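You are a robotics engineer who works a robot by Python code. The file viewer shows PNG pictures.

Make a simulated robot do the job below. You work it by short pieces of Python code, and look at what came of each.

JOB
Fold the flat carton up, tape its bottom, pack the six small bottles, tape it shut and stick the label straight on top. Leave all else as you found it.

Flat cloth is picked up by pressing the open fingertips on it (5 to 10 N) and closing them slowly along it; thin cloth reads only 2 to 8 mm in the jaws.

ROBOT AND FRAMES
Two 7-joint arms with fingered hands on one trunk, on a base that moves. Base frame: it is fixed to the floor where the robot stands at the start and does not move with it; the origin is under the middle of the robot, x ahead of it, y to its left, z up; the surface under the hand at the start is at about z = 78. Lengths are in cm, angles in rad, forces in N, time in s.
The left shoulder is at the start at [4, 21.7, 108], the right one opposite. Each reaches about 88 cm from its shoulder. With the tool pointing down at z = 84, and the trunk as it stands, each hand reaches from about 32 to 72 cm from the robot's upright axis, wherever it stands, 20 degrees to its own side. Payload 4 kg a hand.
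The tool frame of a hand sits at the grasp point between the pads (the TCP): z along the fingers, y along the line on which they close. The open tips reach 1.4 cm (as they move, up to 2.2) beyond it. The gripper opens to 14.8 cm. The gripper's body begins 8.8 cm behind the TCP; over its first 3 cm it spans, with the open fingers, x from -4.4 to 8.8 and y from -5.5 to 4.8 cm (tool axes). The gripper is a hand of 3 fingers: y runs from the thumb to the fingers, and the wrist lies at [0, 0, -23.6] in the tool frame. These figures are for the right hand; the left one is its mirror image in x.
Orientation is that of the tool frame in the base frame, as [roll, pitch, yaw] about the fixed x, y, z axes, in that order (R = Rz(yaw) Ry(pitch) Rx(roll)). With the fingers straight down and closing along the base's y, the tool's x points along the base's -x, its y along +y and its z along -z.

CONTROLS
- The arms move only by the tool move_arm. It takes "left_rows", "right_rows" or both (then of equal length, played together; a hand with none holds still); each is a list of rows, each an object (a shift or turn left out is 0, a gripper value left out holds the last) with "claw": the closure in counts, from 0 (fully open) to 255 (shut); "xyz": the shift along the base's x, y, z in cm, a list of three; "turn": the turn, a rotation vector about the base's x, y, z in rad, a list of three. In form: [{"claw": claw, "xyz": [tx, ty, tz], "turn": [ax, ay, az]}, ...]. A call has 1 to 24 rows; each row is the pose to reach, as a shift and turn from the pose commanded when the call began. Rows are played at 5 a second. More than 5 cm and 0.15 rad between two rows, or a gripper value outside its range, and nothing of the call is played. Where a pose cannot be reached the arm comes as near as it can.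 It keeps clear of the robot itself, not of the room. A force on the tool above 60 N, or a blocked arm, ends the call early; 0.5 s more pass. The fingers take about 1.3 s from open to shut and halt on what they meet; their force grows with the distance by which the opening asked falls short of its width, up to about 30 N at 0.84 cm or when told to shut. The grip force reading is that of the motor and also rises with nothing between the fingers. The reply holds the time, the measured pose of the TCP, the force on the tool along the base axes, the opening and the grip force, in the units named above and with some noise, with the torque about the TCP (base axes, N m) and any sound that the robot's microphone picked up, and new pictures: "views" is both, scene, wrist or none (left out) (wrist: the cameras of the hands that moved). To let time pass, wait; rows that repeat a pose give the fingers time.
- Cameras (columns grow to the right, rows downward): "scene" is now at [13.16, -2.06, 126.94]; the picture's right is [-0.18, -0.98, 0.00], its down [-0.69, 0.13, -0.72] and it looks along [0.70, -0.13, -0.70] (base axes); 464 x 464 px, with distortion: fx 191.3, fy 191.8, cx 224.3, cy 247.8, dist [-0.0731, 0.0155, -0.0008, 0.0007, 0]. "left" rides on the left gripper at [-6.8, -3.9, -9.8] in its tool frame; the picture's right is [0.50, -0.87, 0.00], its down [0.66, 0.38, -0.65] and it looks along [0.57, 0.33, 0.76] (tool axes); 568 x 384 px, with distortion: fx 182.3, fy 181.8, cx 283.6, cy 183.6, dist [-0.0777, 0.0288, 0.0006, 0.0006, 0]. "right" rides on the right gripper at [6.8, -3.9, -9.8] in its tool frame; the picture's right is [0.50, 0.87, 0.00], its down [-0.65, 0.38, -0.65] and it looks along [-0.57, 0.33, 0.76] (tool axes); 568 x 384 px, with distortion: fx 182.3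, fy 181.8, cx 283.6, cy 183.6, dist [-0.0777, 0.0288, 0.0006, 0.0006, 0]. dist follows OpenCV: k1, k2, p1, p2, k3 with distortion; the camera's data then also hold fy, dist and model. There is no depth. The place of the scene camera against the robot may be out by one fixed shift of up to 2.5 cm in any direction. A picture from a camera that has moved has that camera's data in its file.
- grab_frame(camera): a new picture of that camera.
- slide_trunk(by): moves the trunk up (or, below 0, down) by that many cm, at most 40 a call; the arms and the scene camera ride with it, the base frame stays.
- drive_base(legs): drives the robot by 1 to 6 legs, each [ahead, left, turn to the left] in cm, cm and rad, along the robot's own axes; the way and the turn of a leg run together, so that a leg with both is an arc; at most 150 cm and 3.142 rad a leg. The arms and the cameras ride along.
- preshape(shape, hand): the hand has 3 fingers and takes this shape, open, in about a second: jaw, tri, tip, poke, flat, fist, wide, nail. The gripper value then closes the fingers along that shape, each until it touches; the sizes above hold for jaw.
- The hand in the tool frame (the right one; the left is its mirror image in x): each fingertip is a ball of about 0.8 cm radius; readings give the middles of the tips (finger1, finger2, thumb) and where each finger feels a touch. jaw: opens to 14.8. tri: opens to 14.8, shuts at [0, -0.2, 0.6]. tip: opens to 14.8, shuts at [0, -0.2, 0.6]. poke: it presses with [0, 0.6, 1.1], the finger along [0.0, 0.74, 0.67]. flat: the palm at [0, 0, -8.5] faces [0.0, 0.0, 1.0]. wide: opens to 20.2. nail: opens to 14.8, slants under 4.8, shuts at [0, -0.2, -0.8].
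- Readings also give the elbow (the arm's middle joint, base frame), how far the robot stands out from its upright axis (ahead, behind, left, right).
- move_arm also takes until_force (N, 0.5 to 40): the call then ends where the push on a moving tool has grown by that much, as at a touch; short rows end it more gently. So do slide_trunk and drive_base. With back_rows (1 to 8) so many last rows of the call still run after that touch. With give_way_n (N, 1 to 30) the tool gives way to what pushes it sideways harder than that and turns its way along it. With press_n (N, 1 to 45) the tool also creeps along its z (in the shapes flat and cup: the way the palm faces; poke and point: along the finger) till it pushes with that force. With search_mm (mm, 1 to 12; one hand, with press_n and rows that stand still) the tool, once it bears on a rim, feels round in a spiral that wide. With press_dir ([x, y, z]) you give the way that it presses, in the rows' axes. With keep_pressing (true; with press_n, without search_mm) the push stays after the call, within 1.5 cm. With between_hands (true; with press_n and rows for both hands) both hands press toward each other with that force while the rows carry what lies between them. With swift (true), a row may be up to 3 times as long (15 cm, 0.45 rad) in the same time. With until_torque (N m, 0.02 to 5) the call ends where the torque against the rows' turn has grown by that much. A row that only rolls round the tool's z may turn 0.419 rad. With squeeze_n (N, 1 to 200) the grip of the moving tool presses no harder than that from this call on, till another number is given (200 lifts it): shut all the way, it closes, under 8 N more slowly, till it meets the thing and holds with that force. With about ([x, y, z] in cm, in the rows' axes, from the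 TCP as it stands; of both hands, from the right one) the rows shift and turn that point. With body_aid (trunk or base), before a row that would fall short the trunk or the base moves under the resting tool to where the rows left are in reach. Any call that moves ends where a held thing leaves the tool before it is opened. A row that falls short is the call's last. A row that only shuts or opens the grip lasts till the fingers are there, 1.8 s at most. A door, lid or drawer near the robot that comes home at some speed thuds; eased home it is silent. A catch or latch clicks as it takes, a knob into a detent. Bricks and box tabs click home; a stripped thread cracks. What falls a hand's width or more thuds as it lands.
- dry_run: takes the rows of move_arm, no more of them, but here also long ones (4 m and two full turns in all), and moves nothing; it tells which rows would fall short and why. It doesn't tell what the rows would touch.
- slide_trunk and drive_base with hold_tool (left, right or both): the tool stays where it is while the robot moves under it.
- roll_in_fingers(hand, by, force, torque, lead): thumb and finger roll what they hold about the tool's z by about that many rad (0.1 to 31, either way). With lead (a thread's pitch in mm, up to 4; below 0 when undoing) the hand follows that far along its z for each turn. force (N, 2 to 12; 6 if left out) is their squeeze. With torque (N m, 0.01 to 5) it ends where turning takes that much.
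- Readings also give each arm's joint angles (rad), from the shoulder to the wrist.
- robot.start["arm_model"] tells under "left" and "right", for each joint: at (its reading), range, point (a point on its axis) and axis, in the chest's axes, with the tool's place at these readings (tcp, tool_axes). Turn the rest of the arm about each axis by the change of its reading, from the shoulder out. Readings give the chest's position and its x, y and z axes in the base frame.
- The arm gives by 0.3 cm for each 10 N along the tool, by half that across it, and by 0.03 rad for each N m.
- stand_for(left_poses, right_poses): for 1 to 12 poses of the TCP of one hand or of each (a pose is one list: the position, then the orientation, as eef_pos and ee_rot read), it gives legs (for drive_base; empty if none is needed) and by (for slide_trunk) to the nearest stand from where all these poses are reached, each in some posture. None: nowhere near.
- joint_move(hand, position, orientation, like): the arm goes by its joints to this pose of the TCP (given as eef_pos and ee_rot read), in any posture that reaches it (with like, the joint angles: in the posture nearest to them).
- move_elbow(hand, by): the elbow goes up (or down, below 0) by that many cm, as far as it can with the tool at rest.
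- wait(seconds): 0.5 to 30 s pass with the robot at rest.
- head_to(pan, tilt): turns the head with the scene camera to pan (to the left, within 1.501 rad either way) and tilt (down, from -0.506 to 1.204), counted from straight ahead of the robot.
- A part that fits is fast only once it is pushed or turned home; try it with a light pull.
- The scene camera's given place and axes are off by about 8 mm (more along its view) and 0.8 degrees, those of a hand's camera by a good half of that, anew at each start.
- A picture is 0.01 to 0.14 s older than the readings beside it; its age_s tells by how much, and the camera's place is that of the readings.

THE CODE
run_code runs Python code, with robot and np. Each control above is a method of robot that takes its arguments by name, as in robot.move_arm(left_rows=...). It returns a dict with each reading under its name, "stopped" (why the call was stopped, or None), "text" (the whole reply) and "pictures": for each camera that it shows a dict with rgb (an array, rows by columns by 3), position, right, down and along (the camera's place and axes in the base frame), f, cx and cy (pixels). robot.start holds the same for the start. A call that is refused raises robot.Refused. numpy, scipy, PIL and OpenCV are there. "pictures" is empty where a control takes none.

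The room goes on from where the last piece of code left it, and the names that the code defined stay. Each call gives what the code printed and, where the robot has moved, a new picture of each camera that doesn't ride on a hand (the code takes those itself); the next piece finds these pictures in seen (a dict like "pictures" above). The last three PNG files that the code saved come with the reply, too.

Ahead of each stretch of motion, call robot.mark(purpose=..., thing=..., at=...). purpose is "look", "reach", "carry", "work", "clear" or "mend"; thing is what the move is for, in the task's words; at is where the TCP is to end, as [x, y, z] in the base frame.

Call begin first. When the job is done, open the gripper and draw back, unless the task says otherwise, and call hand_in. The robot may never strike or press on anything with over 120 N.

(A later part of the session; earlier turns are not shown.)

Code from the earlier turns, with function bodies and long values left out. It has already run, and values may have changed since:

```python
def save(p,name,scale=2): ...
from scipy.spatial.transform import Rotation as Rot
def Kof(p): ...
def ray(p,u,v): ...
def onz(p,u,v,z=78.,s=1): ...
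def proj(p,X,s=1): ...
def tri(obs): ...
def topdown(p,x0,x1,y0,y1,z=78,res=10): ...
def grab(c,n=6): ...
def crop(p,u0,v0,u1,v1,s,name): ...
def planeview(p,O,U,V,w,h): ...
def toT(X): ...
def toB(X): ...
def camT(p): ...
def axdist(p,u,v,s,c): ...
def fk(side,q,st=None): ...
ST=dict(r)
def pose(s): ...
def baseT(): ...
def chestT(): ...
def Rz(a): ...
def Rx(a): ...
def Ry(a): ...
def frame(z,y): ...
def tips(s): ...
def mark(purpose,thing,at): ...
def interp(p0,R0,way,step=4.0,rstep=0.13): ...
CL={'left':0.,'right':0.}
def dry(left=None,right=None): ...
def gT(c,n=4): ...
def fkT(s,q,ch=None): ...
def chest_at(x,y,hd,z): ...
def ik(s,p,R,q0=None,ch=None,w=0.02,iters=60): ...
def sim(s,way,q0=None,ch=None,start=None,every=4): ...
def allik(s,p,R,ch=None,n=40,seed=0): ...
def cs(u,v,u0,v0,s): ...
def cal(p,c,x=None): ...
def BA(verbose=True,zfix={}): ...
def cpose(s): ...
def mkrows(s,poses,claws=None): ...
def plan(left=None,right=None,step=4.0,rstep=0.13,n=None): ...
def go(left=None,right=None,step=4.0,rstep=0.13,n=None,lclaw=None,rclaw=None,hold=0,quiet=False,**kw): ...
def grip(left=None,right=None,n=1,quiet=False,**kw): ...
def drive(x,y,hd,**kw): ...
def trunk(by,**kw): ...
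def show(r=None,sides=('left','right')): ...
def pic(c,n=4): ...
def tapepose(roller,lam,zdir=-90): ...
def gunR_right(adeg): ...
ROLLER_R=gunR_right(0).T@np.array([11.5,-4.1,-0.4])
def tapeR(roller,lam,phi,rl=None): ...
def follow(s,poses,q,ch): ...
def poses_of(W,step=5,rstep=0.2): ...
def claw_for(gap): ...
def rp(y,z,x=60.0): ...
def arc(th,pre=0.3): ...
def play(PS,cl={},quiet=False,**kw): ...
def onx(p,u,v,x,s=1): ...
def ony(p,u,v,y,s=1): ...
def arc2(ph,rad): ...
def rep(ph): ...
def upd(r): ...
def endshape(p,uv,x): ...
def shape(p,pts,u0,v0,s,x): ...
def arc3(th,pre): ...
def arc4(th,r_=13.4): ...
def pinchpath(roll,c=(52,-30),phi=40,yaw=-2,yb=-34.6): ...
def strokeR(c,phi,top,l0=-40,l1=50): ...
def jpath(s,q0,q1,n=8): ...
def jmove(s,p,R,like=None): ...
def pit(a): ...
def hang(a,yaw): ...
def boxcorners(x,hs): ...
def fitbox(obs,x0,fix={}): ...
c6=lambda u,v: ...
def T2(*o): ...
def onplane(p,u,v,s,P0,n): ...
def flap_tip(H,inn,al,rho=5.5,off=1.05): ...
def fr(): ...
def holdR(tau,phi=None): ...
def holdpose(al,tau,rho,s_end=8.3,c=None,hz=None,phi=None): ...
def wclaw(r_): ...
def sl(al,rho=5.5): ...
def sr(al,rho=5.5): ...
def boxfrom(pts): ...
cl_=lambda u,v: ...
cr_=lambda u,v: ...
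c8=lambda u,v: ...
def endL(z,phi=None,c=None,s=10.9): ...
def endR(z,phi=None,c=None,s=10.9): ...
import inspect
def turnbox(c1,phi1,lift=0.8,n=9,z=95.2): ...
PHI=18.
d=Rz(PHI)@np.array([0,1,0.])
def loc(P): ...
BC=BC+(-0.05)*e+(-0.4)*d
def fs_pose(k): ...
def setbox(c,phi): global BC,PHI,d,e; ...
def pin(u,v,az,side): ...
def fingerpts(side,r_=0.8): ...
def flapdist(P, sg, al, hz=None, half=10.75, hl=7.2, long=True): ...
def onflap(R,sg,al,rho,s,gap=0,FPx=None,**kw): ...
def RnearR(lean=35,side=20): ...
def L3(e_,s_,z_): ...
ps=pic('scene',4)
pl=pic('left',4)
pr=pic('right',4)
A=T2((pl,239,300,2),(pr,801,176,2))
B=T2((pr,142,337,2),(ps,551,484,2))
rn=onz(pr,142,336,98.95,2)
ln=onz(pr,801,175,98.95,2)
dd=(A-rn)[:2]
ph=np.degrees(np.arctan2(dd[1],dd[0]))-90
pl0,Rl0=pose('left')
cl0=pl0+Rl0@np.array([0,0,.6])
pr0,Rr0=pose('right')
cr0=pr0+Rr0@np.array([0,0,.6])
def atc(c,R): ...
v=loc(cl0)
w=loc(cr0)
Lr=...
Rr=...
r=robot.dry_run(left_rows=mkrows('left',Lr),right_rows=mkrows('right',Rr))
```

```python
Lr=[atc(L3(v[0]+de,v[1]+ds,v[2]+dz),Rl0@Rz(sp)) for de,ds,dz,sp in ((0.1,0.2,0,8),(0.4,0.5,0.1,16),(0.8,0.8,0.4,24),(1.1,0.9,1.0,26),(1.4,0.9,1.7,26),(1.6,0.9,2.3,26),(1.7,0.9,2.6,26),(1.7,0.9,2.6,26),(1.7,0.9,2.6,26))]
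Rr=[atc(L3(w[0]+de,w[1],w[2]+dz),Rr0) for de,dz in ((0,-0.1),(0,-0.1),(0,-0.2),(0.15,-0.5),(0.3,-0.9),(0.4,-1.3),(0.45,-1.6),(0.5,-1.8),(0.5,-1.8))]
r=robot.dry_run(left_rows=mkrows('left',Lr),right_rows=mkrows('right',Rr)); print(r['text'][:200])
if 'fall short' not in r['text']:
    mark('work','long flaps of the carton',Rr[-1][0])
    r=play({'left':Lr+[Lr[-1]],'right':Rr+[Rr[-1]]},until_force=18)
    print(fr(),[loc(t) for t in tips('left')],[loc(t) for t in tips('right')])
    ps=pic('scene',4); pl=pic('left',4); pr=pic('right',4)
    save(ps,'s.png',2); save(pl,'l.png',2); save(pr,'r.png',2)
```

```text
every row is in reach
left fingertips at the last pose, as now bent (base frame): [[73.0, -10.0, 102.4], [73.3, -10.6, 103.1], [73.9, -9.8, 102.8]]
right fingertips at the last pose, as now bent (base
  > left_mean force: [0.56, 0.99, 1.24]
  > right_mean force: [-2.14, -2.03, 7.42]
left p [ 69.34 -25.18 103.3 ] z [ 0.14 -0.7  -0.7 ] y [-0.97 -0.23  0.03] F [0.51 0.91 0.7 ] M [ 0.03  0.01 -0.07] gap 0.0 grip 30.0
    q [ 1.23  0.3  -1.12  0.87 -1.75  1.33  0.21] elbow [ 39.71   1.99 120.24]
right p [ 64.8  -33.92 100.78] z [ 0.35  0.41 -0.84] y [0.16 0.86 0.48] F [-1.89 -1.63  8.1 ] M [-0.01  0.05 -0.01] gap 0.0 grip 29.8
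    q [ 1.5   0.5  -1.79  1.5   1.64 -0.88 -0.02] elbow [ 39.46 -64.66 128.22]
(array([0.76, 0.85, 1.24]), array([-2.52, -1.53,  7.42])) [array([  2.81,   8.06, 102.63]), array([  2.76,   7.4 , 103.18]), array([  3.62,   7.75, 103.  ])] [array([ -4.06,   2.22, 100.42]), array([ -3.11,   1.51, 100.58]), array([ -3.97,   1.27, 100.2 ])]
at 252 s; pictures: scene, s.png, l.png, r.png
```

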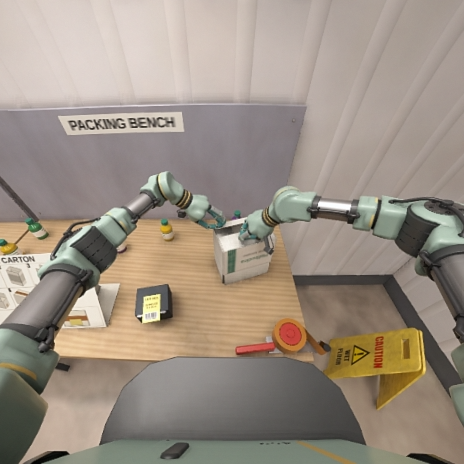

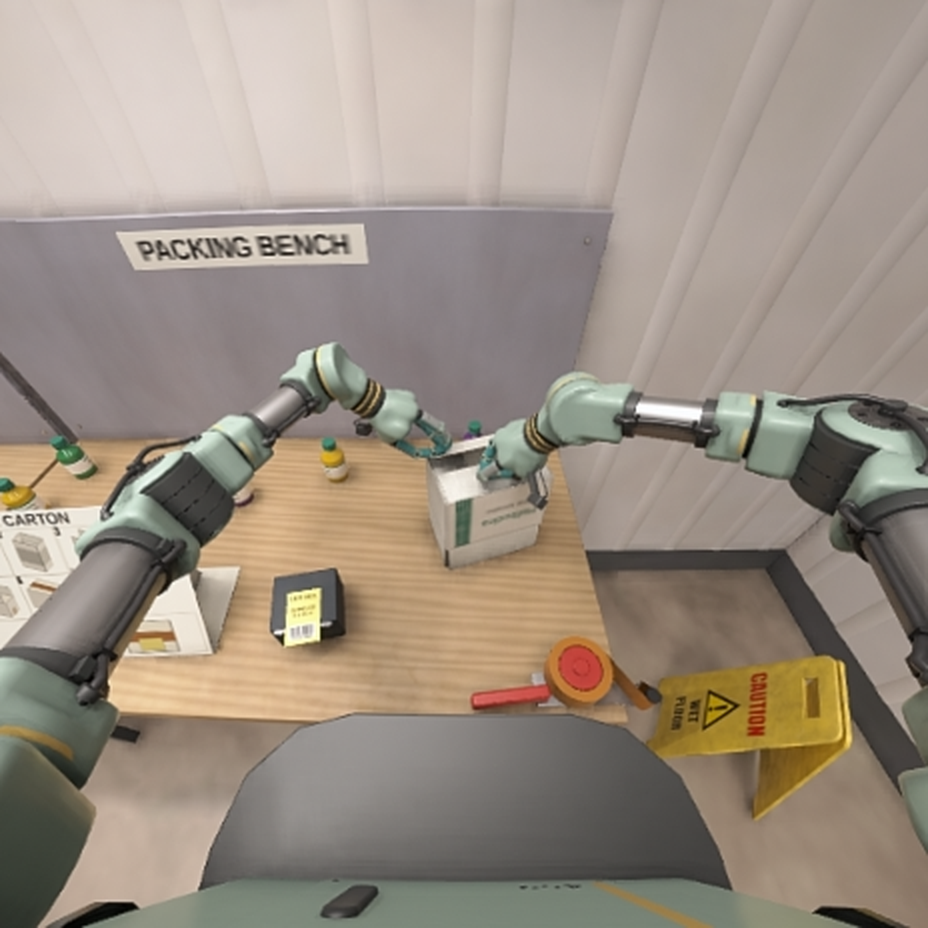

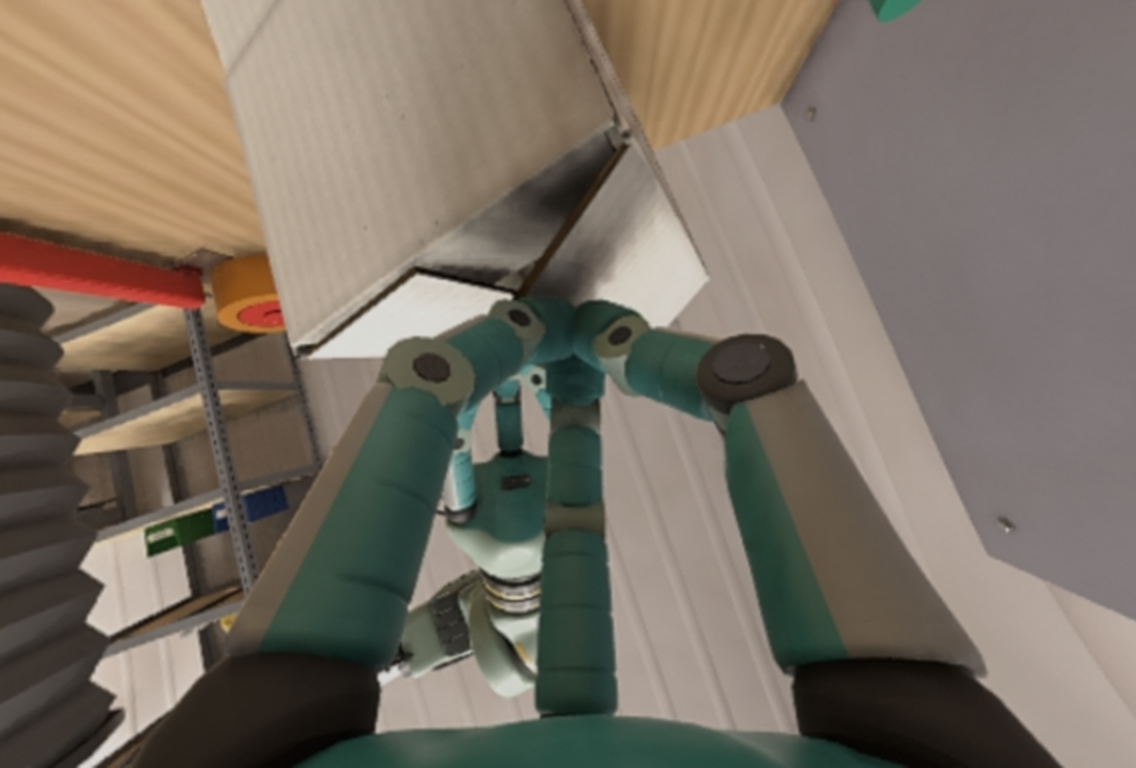

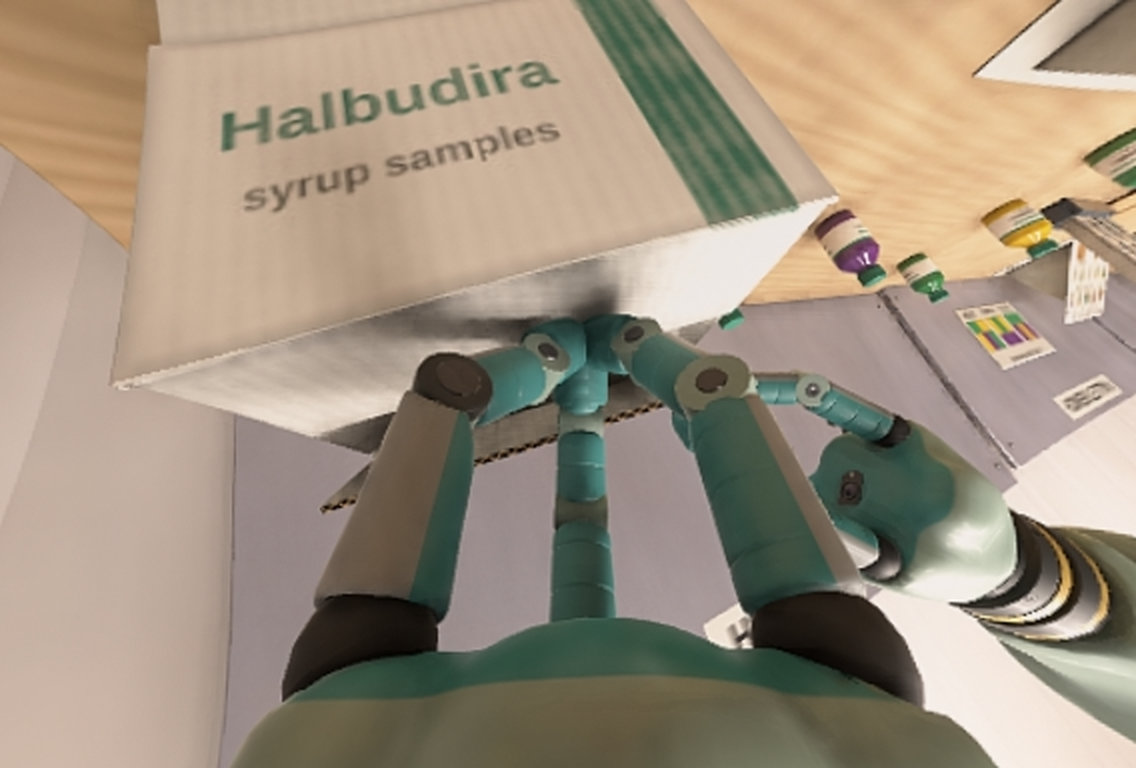

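```python
A=T2((pl,298,349,2),(pr,836,197,2)); rn=onz(pr,114,386,A[2],2); print(loc(A),loc(rn))
for uv in ((298,346),(615,122),(415,270),(517,297)): print(uv,loc(onplane(pl,*uv,2,A+0.1*d,d)))
print(loc(onplane(pr,320,437,2,rn+0.2*d,d)),loc(onplane(pr,741,303,2,A-0.2*d,d)))
```

```text
[ 58.63 -26.28  98.88] [0.19 0.19]
[-7.42 10.57 98.88] [ -7.24 -11.03  98.88]
(298, 346) [-6.84 10.67 98.84]
(615, 122) [ 7.61 10.67 98.8 ]
(415, 270) [ 0.46 10.67 99.12]
(517, 297) [  3.64  10.67 101.53]
[  1.04 -10.83  98.72] [-1.07 10.37 98.98]
at 252 s; pictures: none, as the robot has not moved
```

```python
pl0,Rl0=cpose('left'); RH=holdR(55)
from scipy.spatial.transform import Slerp
sl=Slerp([0,1],Rot.from_matrix([Rl0,RH]))
Lr=[atc(L3(a,b,c_),sl(t).as_matrix()) for a,b,c_,t in ((2.4,7.7,102.6,.17),(1.7,7.7,102.2,.34),(1.1,7.7,101.7,.51),(0.6,7.7,101.2,.68),(0.3,7.7,100.8,.85),(0.2,7.7,100.4,1),(0.2,7.7,100.1,1),(0.2,7.7,99.9,1),(0.2,7.7,99.9,1),(0.2,7.7,99.9,1))]
mark('work','long flaps of the carton',Lr[-1][0])
r=play({'left':Lr},until_force=16)
print(fr(),[loc(t) for t in tips('left')],[loc(t) for t in tips('right')])
ps=pic('scene',4); pl=pic('left',4); pr=pic('right',4)
save(ps,'s.png',2); save(pl,'l.png',2); save(pr,'r.png',2)
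```

```text
> left_mean force: [2.37, 0.39, 5.78]
  > right_mean force: [-1.86, -1.84, 7.67]
left p [ 66.49 -25.97 100.55] z [ 0.27 -0.77 -0.57] y [-0.72 -0.56  0.41] F [ 2.07 -0.35  6.6 ] M [-0.05 -0.11  0.01] gap 0.0 grip 30.3
    q [ 0.99  0.41 -0.99  1.21 -1.81  1.06  0.97] elbow [ 35.67   6.4  113.87]
(array([ 2.4 , -0.13,  5.78]), array([-2.21, -1.4 ,  7.67])) [array([ -0.29,   8.  , 100.04]), array([  0.14,   7.51, 100.59]), array([  0.57,   8.05, 100.09])] [array([ -4.08,   2.23, 100.42]), array([ -3.13,   1.52, 100.58]), array([ -3.99,   1.28, 100.2 ])]
at 255 s; pictures: scene, s.png, l.png, r.png
```

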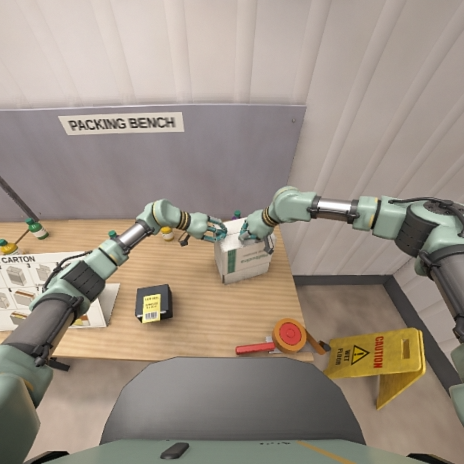

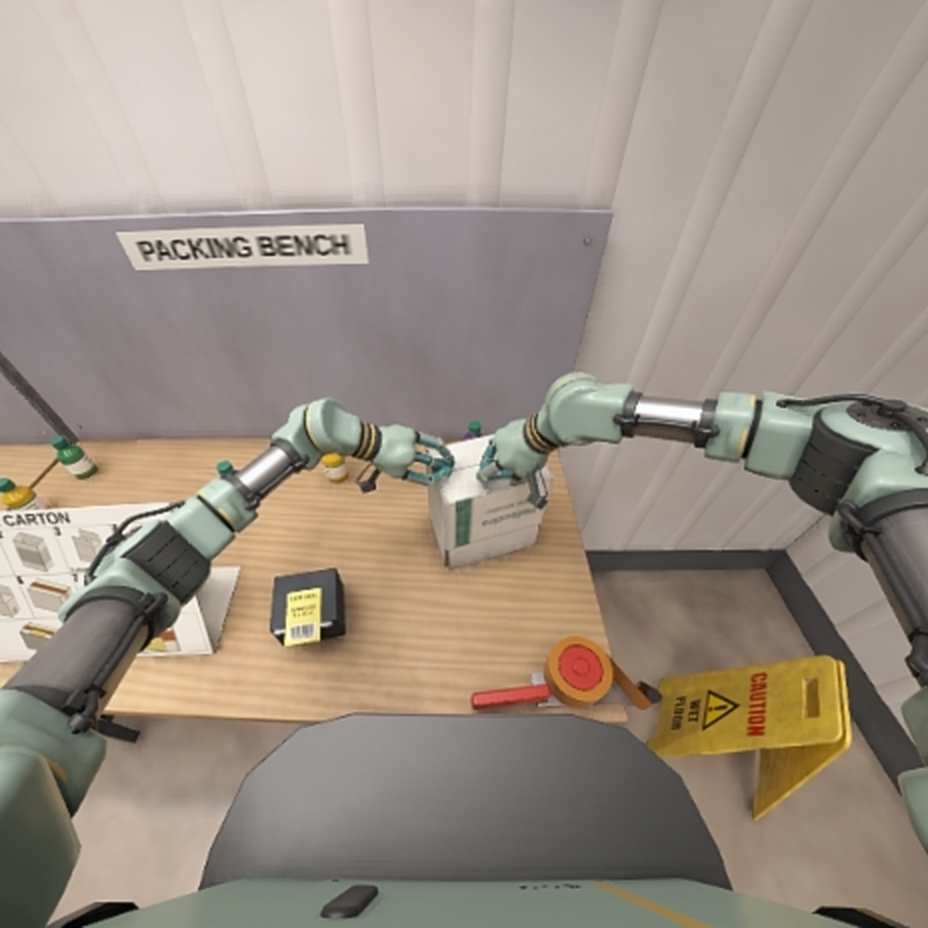

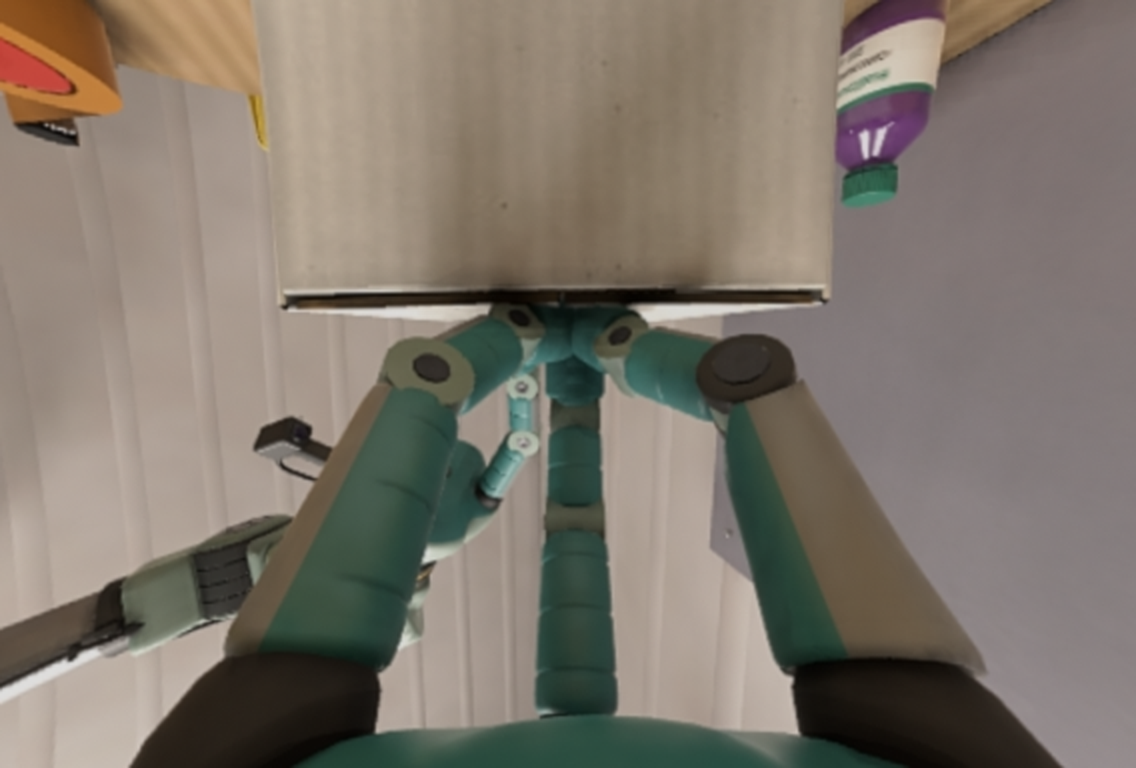

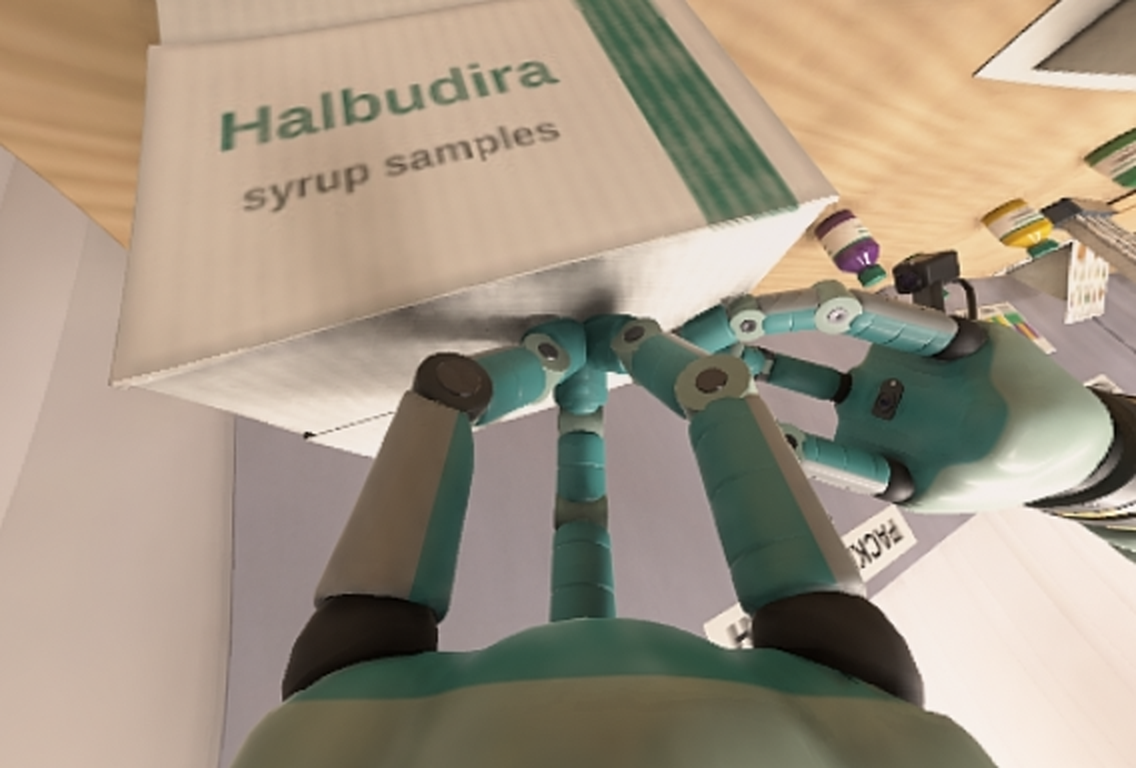

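```python
im=topdown(ps,22,50,-68,-26,83.2,0.05)
print(type(im)); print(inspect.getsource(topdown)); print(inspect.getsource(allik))
print('roll',onz(ps,579,664,83.4,2),'roller',onz(ps,650,692,83.2,2),'handle end',onz(ps,472,701,81.5,2))
crop(ps,225,305,345,365,8,'c.png')
G=np.array([36.4,-49.4,81.2])
for a in (-93,-88,-83):
    r=robot.dry_run(right_rows=mkrows('right',[(np.array([56,-40,108.]),Rz(-20)@cpose('right')[1]),(np.array([44,-47,102.]),gunR_right(a+80)),(np.array([37,-49.4,94]),gunR_right(a+20)),(G+[0,0,7],gunR_right(a)),(G,gunR_right(a))])); print(a,r['text'][:300])
```

```text
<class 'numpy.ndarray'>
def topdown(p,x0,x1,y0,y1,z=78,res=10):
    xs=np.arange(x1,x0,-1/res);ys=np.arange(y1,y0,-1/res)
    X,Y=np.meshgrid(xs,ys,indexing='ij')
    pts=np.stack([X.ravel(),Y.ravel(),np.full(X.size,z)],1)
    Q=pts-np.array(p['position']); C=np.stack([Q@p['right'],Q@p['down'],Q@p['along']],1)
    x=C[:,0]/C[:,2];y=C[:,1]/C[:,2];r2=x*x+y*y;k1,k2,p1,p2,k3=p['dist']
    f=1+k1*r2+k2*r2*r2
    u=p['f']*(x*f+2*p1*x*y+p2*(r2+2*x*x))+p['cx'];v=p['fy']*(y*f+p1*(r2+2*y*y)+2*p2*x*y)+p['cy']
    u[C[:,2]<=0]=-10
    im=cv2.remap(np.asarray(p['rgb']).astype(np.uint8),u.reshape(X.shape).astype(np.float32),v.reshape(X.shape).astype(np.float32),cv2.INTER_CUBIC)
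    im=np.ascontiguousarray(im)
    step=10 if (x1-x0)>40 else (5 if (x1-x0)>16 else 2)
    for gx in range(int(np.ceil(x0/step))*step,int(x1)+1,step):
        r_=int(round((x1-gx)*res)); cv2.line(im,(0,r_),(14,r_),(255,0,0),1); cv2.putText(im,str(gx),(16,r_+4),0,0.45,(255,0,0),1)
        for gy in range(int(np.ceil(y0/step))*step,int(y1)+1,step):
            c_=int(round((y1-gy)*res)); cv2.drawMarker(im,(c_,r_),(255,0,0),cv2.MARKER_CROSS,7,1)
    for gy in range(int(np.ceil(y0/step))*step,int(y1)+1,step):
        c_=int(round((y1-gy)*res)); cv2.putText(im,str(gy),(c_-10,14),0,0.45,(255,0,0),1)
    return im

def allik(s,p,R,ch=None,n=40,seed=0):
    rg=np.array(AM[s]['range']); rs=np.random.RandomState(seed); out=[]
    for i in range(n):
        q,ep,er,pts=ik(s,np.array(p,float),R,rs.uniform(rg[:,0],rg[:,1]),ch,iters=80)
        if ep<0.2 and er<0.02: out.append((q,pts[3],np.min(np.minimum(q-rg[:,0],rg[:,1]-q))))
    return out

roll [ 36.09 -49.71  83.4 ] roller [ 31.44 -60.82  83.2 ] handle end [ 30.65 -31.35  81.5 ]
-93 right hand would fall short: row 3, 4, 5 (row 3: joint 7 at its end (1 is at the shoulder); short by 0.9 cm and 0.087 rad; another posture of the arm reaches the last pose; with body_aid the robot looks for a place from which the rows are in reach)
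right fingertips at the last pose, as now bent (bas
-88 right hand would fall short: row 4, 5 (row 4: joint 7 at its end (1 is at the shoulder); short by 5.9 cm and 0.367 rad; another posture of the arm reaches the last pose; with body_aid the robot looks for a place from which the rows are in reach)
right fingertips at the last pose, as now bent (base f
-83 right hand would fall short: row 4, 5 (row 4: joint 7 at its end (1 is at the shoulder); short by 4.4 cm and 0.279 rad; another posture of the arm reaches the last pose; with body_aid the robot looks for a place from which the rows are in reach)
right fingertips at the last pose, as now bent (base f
at 255 s; pictures: scene, c.png
```

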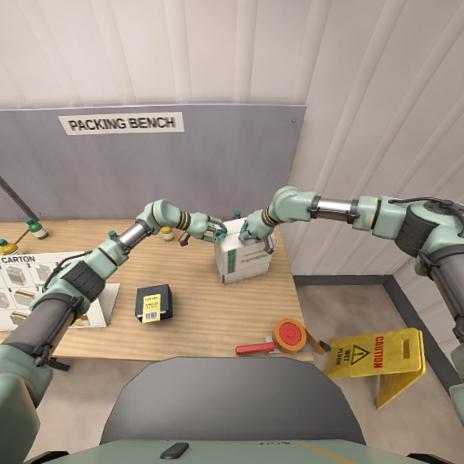

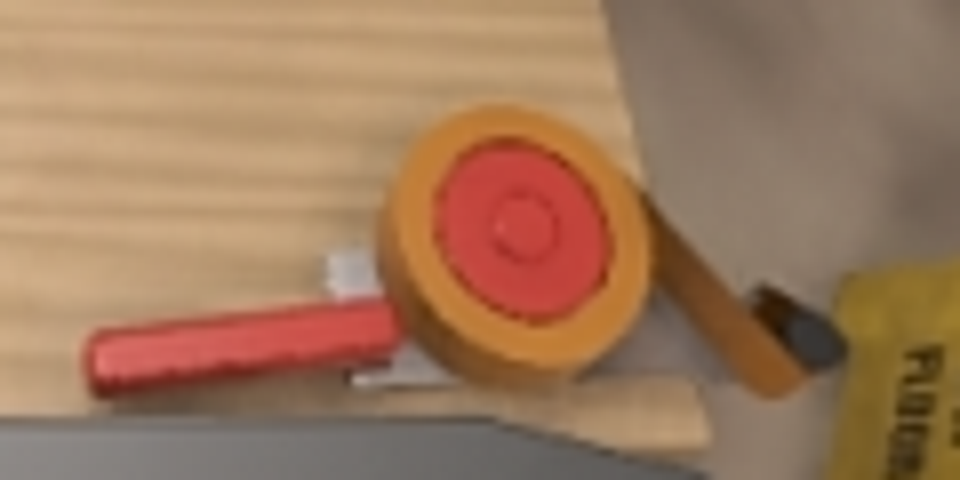

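```python
G=np.array([36.3,-49.55,81.2])
def stroke_way(M,top=99.15,lam0=-40,lam1=45):
    W=[(-13.5,top-5,lam0),(-12.05,top-5,lam0),(-12.05,top,lam0),(-10.8,top+1.2,-25),(-6,top+1.2,0),(2,top+1.2,0),(10.8,top+1.2,25),(12.05,top,lam1-10),(12.05,top-5,lam1)]
    out=[]
    for s_,z_,l in W:
        p,R=tapeR(L3(0,s_,z_),l,PHI); out.append((p,R@M))
    return out
ch=chestT()
for k in (0,1,-1):
    Rp=gunR_right(-93+120*k); M=gunR_right(-93).T@Rp
    sols=allik('right',G,Rp,n=60)
    print('assignment',k,len(sols))
    res=[]
    for q,el,m in sols:
        p1_,R1_=tapeR(L3(-18,-20,100),20,PHI)
        W=[(G,Rp),(G+[0,0,12],Rp),(p1_,R1_@M)]+stroke_way(M)
        f=follow('right',poses_of(W),q,ch)
        res.append((round(m,2),q.round(2),el.round(0),None if f is None else (round(f[0],2),f[2][:,6].min().round(2),f[2][:,6].max().round(2))))
    res.sort(key=lambda t:-t[0])
    for t in res[:9]: print('  ',t)
```

```text
assignment 0 27
   (np.float64(0.32), array([ 0.1 ,  0.35, -0.35,  2.01,  2.52,  2.54, -2.13]), array([ 12., -61.,  97.]), None)
   (np.float64(0.3), array([ 1.16,  0.77, -2.  ,  2.01, -2.56,  1.29, -0.5 ]), array([ 31., -73., 119.]), None)
   (np.float64(0.16), array([ 0.87,  0.82, -1.6 ,  2.01, -2.71,  1.56, -0.77]), array([ 27., -74., 114.]), None)
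   (np.float64(0.11), array([ 0.07, -0.29,  0.28,  2.01,  0.75, -2.62,  2.21]), array([ 11., -40.,  96.]), None)
   (np.float64(0.1), array([ 0.04,  0.11, -0.1 ,  2.01,  1.33, -2.76,  2.9 ]), array([ 10., -53.,  95.]), None)
   (np.float64(0.08), array([ 0.09, -0.33,  0.32,  2.01,  0.68, -2.58,  2.13]), array([ 12., -39.,  97.]), None)
   (np.float64(0.08), array([ 0.73,  0.81, -1.41,  2.01, -2.79,  1.68, -0.9 ]), array([ 25., -74., 111.]), None)
   (np.float64(0.08), array([ 0.09, -0.32,  0.32,  2.01,  0.68, -2.58,  2.13]), array([ 12., -39.,  97.]), None)
   (np.float64(0.08), array([ 0.74,  0.82, -1.42,  2.01, -2.78,  1.67, -0.9 ]), array([ 25., -74., 111.]), None)
assignment 1 30
   (np.float64(0.51), array([ 0.37,  0.69, -0.89,  2.01,  1.41, -2.05,  1.08]), array([ 19., -71., 104.]), (np.float64(0.02), np.float64(0.29), np.float64(1.43)))
   (np.float64(0.51), array([ 0.26,  0.61, -0.71,  2.01,  1.42, -2.2 ,  1.05]), array([ 16., -69., 102.]), (np.float64(0.02), np.float64(-0.03), np.float64(1.48)))
   (np.float64(0.51), array([ 1.03,  0.81, -1.82,  2.01,  1.33, -1.42,  1.23]), array([ 29., -74., 117.]), (np.float64(0.04), np.float64(1.23), np.float64(2.96)))
   (np.float64(0.51), array([ 0.25,  0.59, -0.68,  2.01,  1.42, -2.22,  1.05]), array([ 16., -68., 101.]), (np.float64(0.03), np.float64(-0.06), np.float64(1.49)))
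   (np.float64(0.51), array([ 0.97,  0.81, -1.73,  2.01,  1.34, -1.48,  1.21]), array([ 28., -74., 115.]), (np.float64(0.03), np.float64(1.21), np.float64(2.78)))
   (np.float64(0.51), array([ 0.49,  0.75, -1.07,  2.01,  1.4 , -1.91,  1.11]), array([ 21., -73., 107.]), (np.float64(0.05), np.float64(0.64), np.float64(1.4)))
   (np.float64(0.41), array([ 1.27,  0.73, -2.16,  2.01,  1.27, -1.18,  1.31]), array([ 33., -72., 121.]), (np.float64(0.03), np.float64(1.31), np.float64(2.97)))
   (np.float64(0.34), array([ 1.25,  0.74, -2.13,  2.01, -2.53,  1.2 , -2.51]), array([ 33., -72., 121.]), None)
   (np.float64(0.29), array([ 0.09,  0.33, -0.32,  2.01,  2.47,  2.57,  2.  ]), array([ 12., -61.,  97.]), None)
assignment -1 27
   (np.float64(0.51), array([ 0.71,  0.81, -1.38,  2.01,  1.37, -1.7 , -0.94]), array([ 24., -74., 111.]), (np.float64(0.03), np.float64(-0.94), np.float64(-0.16)))
   (np.float64(0.51), array([ 0.98,  0.81, -1.74,  2.01,  1.34, -1.47, -0.88]), array([ 28., -74., 116.]), (np.float64(0.03), np.float64(-0.88), np.float64(0.73)))
   (np.float64(0.51), array([ 0.2 ,  0.54, -0.59,  2.01,  1.42, -2.31, -1.07]), array([ 15., -67., 100.]), (np.float64(0.02), np.float64(-2.24), np.float64(-0.56)))
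   (np.float64(0.51), array([ 0.32,  0.66, -0.81,  2.01,  1.41, -2.11, -1.02]), array([ 18., -70., 103.]), (np.float64(0.02), np.float64(-1.98), np.float64(-0.64)))
   (np.float64(0.48), array([ 0.16,  0.48, -0.51,  2.01,  1.42, -2.39, -1.09]), array([ 14., -65.,  99.]), (np.float64(0.02), np.float64(-2.29), np.float64(-0.53)))
   (np.float64(0.42), array([ 1.26,  0.73, -2.15,  2.01,  1.27, -1.19, -0.79]), array([ 33., -72., 121.]), (np.float64(0.12), np.float64(-0.79), np.float64(1.8)))
   (np.float64(0.34), array([ 1.26,  0.73, -2.14,  2.01, -2.52,  1.19,  1.7 ]), array([ 33., -72., 121.]), None)
   (np.float64(0.28), array([ 0.08,  0.32, -0.31,  2.01,  2.45,  2.58, -0.11]), array([ 12., -60.,  97.]), None)
   (np.float64(0.24), array([ 1.04,  0.8 , -1.83,  2.01, -2.62,  1.41,  1.47]), array([ 29., -74., 117.]), None)
at 255 s; pictures: none, as the robot has not moved
```

```python
def trace(s,W,q,ch=None,every=3):
    P=poses_of(W,3,0.12)
    for i,(p,R) in enumerate(P):
        q,ep,er,pts=ik(s,p,R,q,ch,iters=30)
        if i%every==0 or i==len(P)-1: print(i,loc(p),q.round(2),'err %.1f %.2f'%(ep,er),pts[3].round(0))
    return q
for k,q0 in ((-1,[1.26,.73,-2.15,2.01,1.27,-1.19,-.79]),):
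    Rp=gunR_right(-93+120*k); M=gunR_right(-93).T@Rp
    p1_,R1_=tapeR(L3(-18,-20,100),20,PHI)
    trace('right',[(G,Rp),(G+[0,0,12],Rp),(p1_,R1_@M)]+stroke_way(M),np.array(q0),ch)
for k in (0,1,-1):
    Rp=gunR_right(-93+120*k); M=gunR_right(-93).T@Rp
    v=M.T@ROLLER_R; print(k,'roller in tool',v.round(1),'az',np.degrees(np.arctan2(v[1],v[0])).round(0),'camera az -30')
```

```text
0 [-36.1   -4.17  81.2 ] [ 1.26  0.73 -2.15  2.01  1.27 -1.19 -0.79] err 0.0 0.00 [ 33. -72. 121.]
3 [-36.1   -4.17  90.06] [ 1.48  0.79 -2.15  2.21  1.47 -1.31 -0.73] err 0.0 0.00 [ 33. -74. 127.]
6 [-33.62  -5.8   95.76] [ 1.56  0.97 -2.08  2.34  1.35 -1.27 -0.71] err 0.0 0.00 [ 29. -78. 130.]
9 [-29.78  -8.34  99.73] [ 1.48  1.17 -1.97  2.4   0.98 -1.08 -0.69] err 0.0 0.00 [ 23. -82. 129.]
12 [-25.93 -10.87 103.7 ] [ 1.32  1.29 -1.83  2.37  0.48 -0.84 -0.51] err 0.0 0.00 [ 19. -84. 127.]
15 [-22.09 -13.4  107.67] [ 1.06  1.3  -1.62  2.28 -0.16 -0.74 -0.05] err 0.0 0.00 [ 17. -84. 125.]
18 [-18.15 -15.9  111.36] [ 0.85  1.21 -1.43  2.13 -0.67 -0.83  0.46] err 0.0 0.00 [ 18. -83. 121.]
21 [-12.06 -17.77 108.67] [ 0.82  1.06 -1.32  1.87 -0.77 -0.67  0.83] err 0.0 0.00 [ 22. -80. 118.]
24 [ -5.97 -19.64 105.97] [ 0.78  0.88 -1.17  1.56 -1.   -0.46  1.25] err 0.0 0.00 [ 25. -76. 114.]
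27 [ -0.4  -20.59 103.5 ] [ 0.77  0.69 -1.03  1.25 -1.5  -0.28  1.9 ] err 0.0 0.00 [ 28. -71. 111.]
30 [ -0.4  -18.   109.91] [ 0.93  0.78 -1.22  1.48 -0.75 -0.42  1.23] err 0.0 0.00 [ 29. -73. 115.]
33 [ -0.4  -10.96 111.99] [ 1.1   0.75 -1.48  1.67 -0.45 -0.74  0.84] err 0.0 0.00 [ 32. -72. 118.]
36 [ -0.4   -2.58 112.56] [ 1.15  0.62 -1.57  1.78 -0.26 -1.02  0.59] err 0.0 0.00 [ 35. -68. 118.]
39 [ -0.4    6.26 112.21] [ 1.13  0.44 -1.6   1.8  -0.15 -1.27  0.44] err 0.0 0.00 [ 37. -62. 117.]
42 [ -0.4   15.09 111.49] [ 1.14  0.23 -1.67  1.75 -0.06 -1.48  0.23] err 0.0 0.00 [ 39. -55. 116.]
45 [ -0.4   19.95 105.64] [ 1.1   0.08 -1.82  1.56 -0.11 -1.54  0.11] err 0.0 0.00 [ 38. -49. 114.]
46 [ -0.4   20.68 102.78] [ 1.08  0.04 -1.87  1.47 -0.14 -1.53  0.1 ] err 0.0 0.00 [ 38. -48. 113.]
0 roller in tool [-5.1 11.1  0.4] az 115.0 camera az -30
1 roller in tool [ -7.1 -10.    0.4] az -125.0 camera az -30
-1 roller in tool [12.2 -1.1  0.4] az -5.0 camera az -30
at 255 s; pictures: none, as the robot has not moved
```

```python
pr0,Rr0=cpose('right')
def yawR(yy): return frame([0,0,-1],[np.cos(np.radians(yy)),np.sin(np.radians(yy)),0])
for a in (-96,-100):
    W=[(pr0+[-1,-1,4],Rr0),(np.array([52,-42,104.]),Ry(-12)@yawR(140)),(np.array([41,-47.5,99.]),yawR(200)),(np.array([36.8,-49.4,92]),yawR(250)),(G+[0,0,7],gunR_right(a)),(G,gunR_right(a))]
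    PS,N=plan(None,W,5,0.2); print(N)
    r=robot.dry_run(right_rows=mkrows('right',PS['right'])); print(a,r['text'][:300])
q=sim('right',W)
```

```text
20
-96 every row is in reach
right fingertips at the last pose, as now bent (base frame): [[46.7, -41.0, 80.5], [45.7, -41.2, 80.5], [46.0, -40.3, 80.6]]
20
-100 every row is in reach
right fingertips at the last pose, as now bent (base frame): [[46.7, -41.1, 80.5], [45.7, -41.2, 80.5], [46.1, -40.3, 80.6]]
3 [ 60.29 -37.12 104.3 ] [ 1.62  0.57 -1.82  1.63  1.8  -1.09 -0.28] err 0.0 0.00 elb [ 38.37 -66.74 131.98]
7 [ 55.44 -39.98 104.13] [ 1.69  0.58 -1.89  1.79  1.83 -1.3  -0.51] err 0.0 0.00 elb [ 38.07 -67.06 134.24]
11 [ 50.48 -42.76 103.31] [ 1.73  0.61 -1.95  1.98  1.8  -1.43 -0.77] err 0.0 0.00 elb [ 37.37 -68.14 135.06]
15 [ 45.25 -45.37 100.93] [ 1.66  0.72 -1.94  2.09  1.82 -1.46 -1.26] err 0.0 0.00 elb [ 35.42 -71.38 132.94]
19 [ 40.54 -47.71  98.24] [ 1.59  0.78 -1.95  2.18  1.81 -1.5  -1.72] err 0.0 0.00 elb [ 33.93 -73.33 130.73]
23 [ 38.1  -48.81  94.17] [ 1.46  0.83 -1.95  2.22  1.66 -1.49 -2.19] err 0.0 0.00 elb [ 32.61 -74.49 127.24]
27 [ 36.35 -49.54  88.58] [ 1.31  0.83 -1.97  2.18  1.47 -1.44 -2.7 ] err 0.0 0.00 elb [ 31.5  -74.69 123.26]
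29 [ 36.3  -49.55  81.2 ] [ 1.14  0.78 -1.97  2.01  1.31 -1.32 -2.81] err 0.0 0.00 elb [ 30.96 -73.25 118.55]
at 255 s; pictures: scene
```

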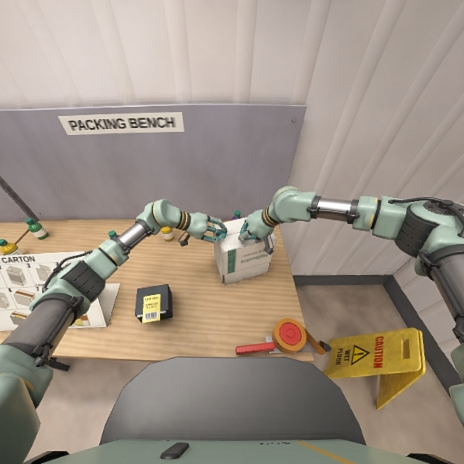

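```python
pl0,Rl0=cpose('left')
W=[(pr0+[-1,-1,4],Rr0),(np.array([52,-42,104.]),Ry(-12)@yawR(140)),(np.array([41,-47.5,99.]),yawR(200)),(np.array([36.8,-49.4,92]),yawR(250)),(G+[0,0,7],gunR_right(-96))]
PS,N=plan(None,W,4.5,0.145)
PS['left']=[(pl0+[0,0,-0.45*min(1,(i+1)/2)],Rl0) for i in range(N)]
cl={'right':[255-245*np.clip((i-3)/(N-7),0,1) for i in range(N)]}
mark('reach','tape gun',G)
r=play(PS,cl); CL['right']=10
print([loc(t) for t in tips('left')])
ps=pic('scene',4); pl=pic('left',4); pr=pic('right',4)
save(ps,'s.png',2); save(pl,'l.png',2); save(pr,'r.png',2)
```

```text
left off target by [-0.    0.11  0.77]
left off target by [-0.    0.11  0.77]
right p [ 36.31 -49.7   88.13] z [ 0.  0. -1.] y [-0.02 -1.   -0.  ] F [ 0.23  0.56 -0.2 ] M [-0.02  0.    0.  ] gap 14.31 grip 0.1
    q [ 1.32  0.83 -1.98  2.19  1.45 -1.43 -2.79] elbow [ 31.4  -74.48 123.21]
left p [ 66.6  -25.94 100.56] z [ 0.27 -0.78 -0.57] y [-0.72 -0.55  0.41] F [-1.58  0.24 14.2 ] M [-0.1  -0.04 -0.03] gap 0.0 grip 29.6
    q [ 0.99  0.41 -0.99  1.2  -1.8   1.06  0.96] elbow [ 35.13   6.02 113.52]
[array([ -0.27,   7.82, 100.  ]), array([  0.21,   7.42, 100.64]), array([  0.61,   8.08, 100.11])]
at 262 s; pictures: scene, s.png, l.png, r.png
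```

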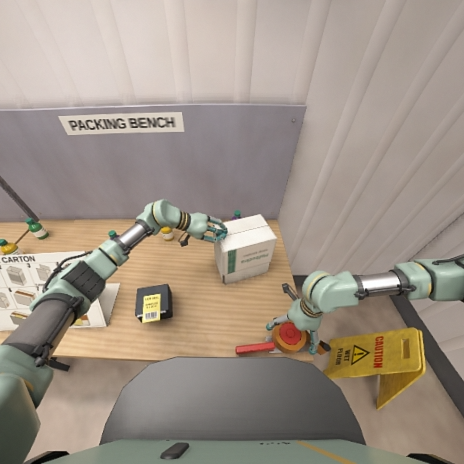

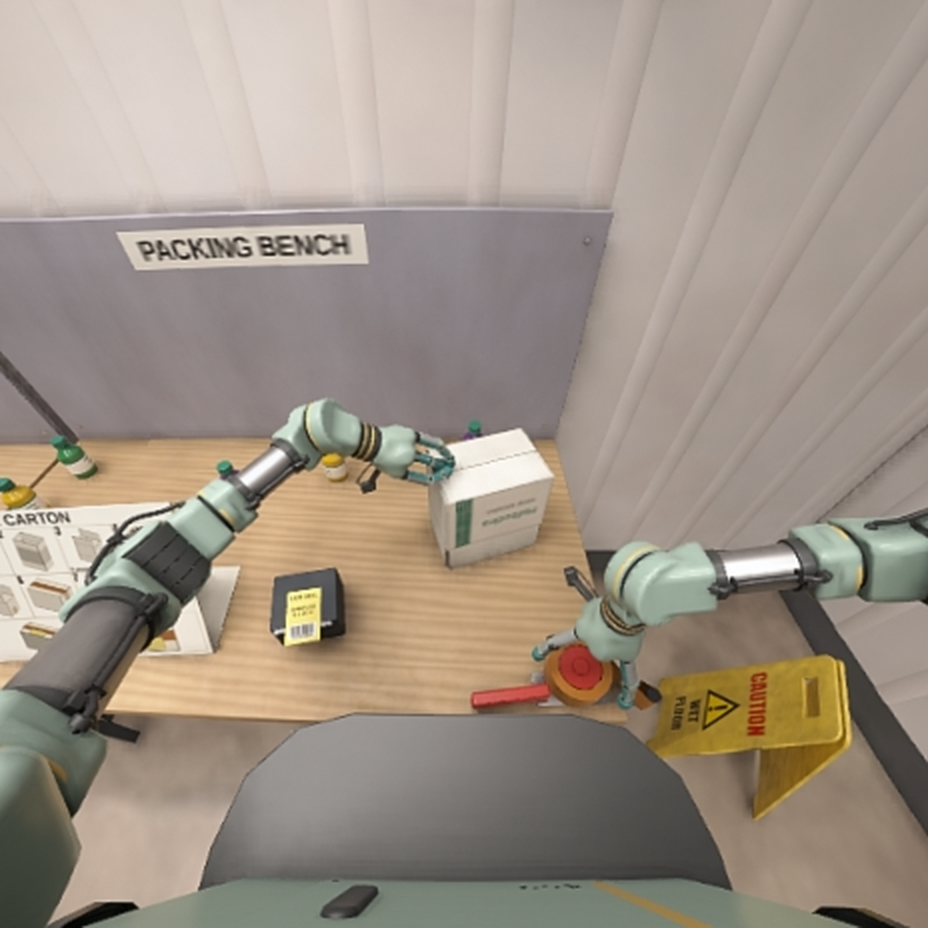

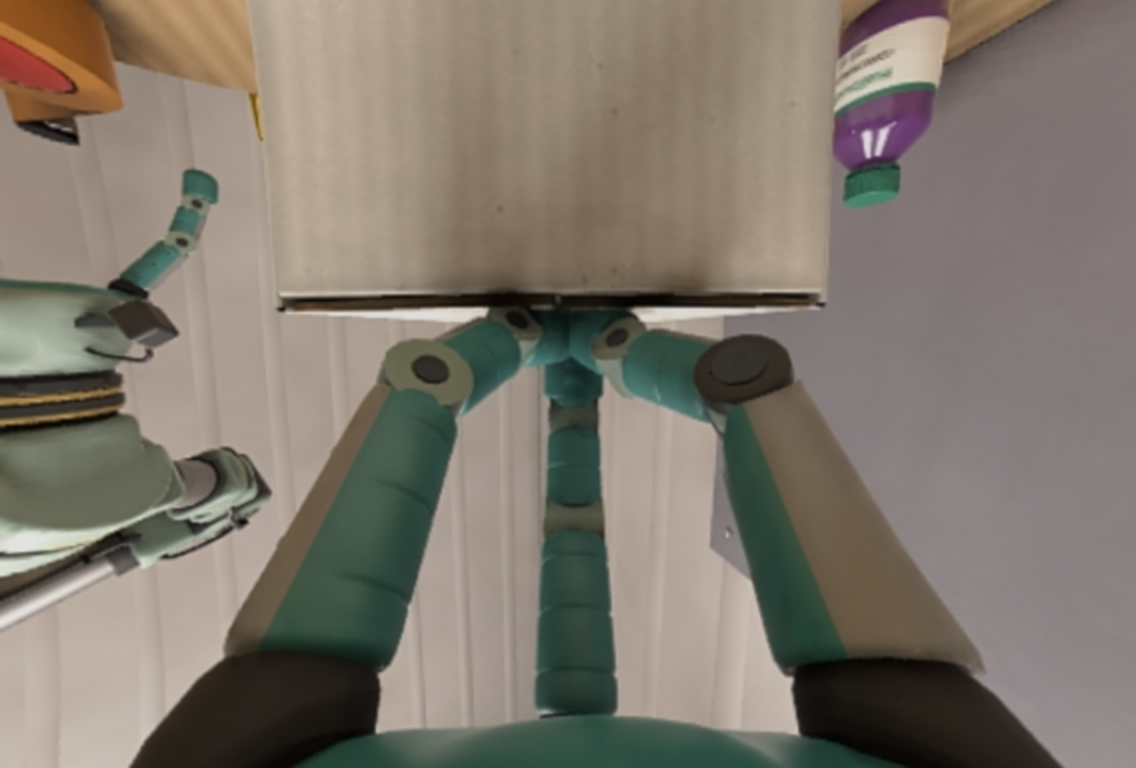

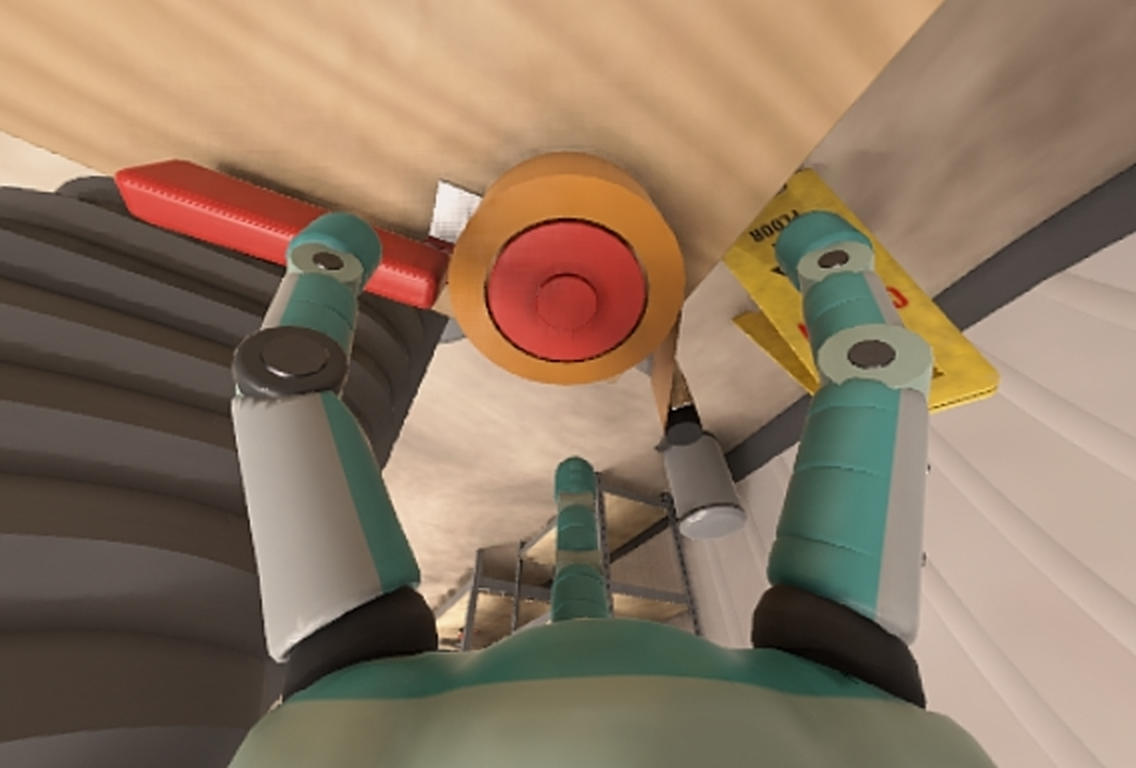

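```python
H=T2((pr,567,302,2),(ps,579,664,2))
ring=np.array([onz(pr,u,v,83.3,2) for u,v in ((450,280),(685,283),(567,384),(567,177))]); print(ring, ring.mean(0))
print(onz(pr,567,302,83.6,2))
crop(pr,300,150,370,240,10,'c.png')
ROL=T2((pr,684,433,2),(ps,652,694,2))
```

```text
[ 36.14 -49.61  83.01] [0.22 0.22]
[[ 34.84 -44.18  83.3 ]
 [ 39.74 -53.46  83.3 ]
 [ 31.78 -51.8   83.3 ]
 [ 41.04 -46.73  83.3 ]] [ 36.85 -49.04  83.3 ]
[ 36.48 -49.22  83.6 ]
[ 31.1  -61.15  82.72] [0.14 0.14]
at 262 s; pictures: c.png
```

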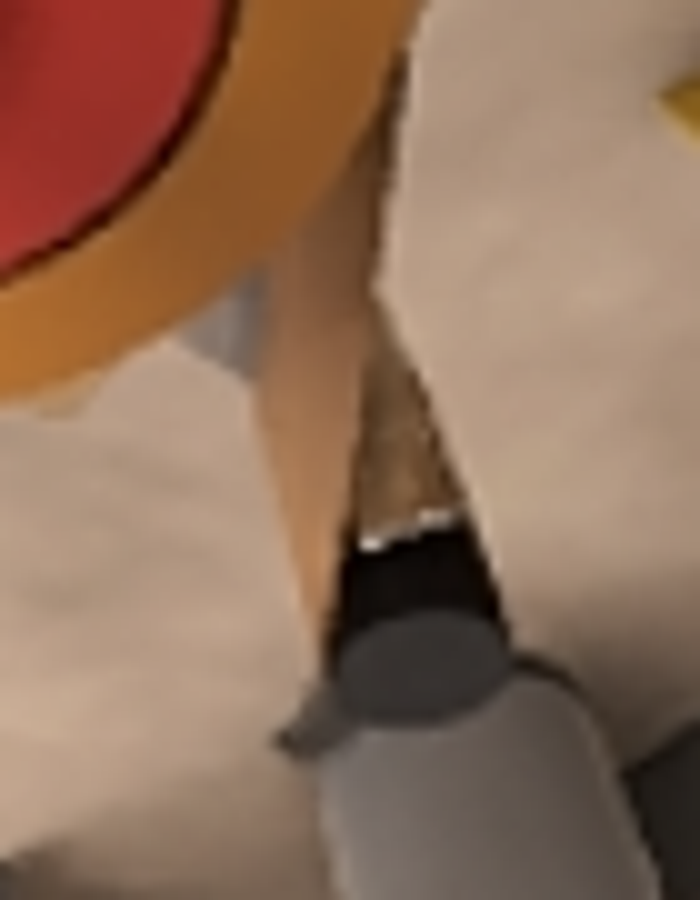

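```python
G=np.array([36.28,-49.5,81.2])
r=go(right=[(G,gunR_right(-96))],step=2.4,quiet=True)
r=grip(right=255,n=2)
print(ST['right_fingertips'])
pr=pic('right',4); save(pr,'r.png',2)
GSET=pose('right'); print(GSET)
```

```text
> left_mean force: [-1.32, 0.91, 13.1]
  > right_mean force: [-0.09, -0.12, -0.01]
  > right_touch: [[4.29, 2.48, 0.61], [-4.81, 2.81, 0.59], [-0.09, -5.36, 0.63]]
right p [ 36.32 -49.57  81.2 ] z [-0. -0. -1.] y [-0.02 -1.    0.  ] F [ 0.85  0.63 -0.4 ] M [-0.08 -0.    0.02] gap 9.7 grip 29.7
    q [ 1.15  0.78 -1.99  2.02  1.29 -1.31 -2.85] elbow [ 31.21 -73.23 118.89]
[[4.67, 2.66, 0.6], [-5.16, 2.97, 0.62], [0.03, -5.75, 0.59]]
(array([ 36.32, -49.57,  81.2 ]), array([[ 1.  , -0.02, -0.  ],
       [-0.02, -1.  , -0.  ],
       [ 0.  ,  0.  , -1.  ]]))
at 266 s; pictures: scene, r.png
```

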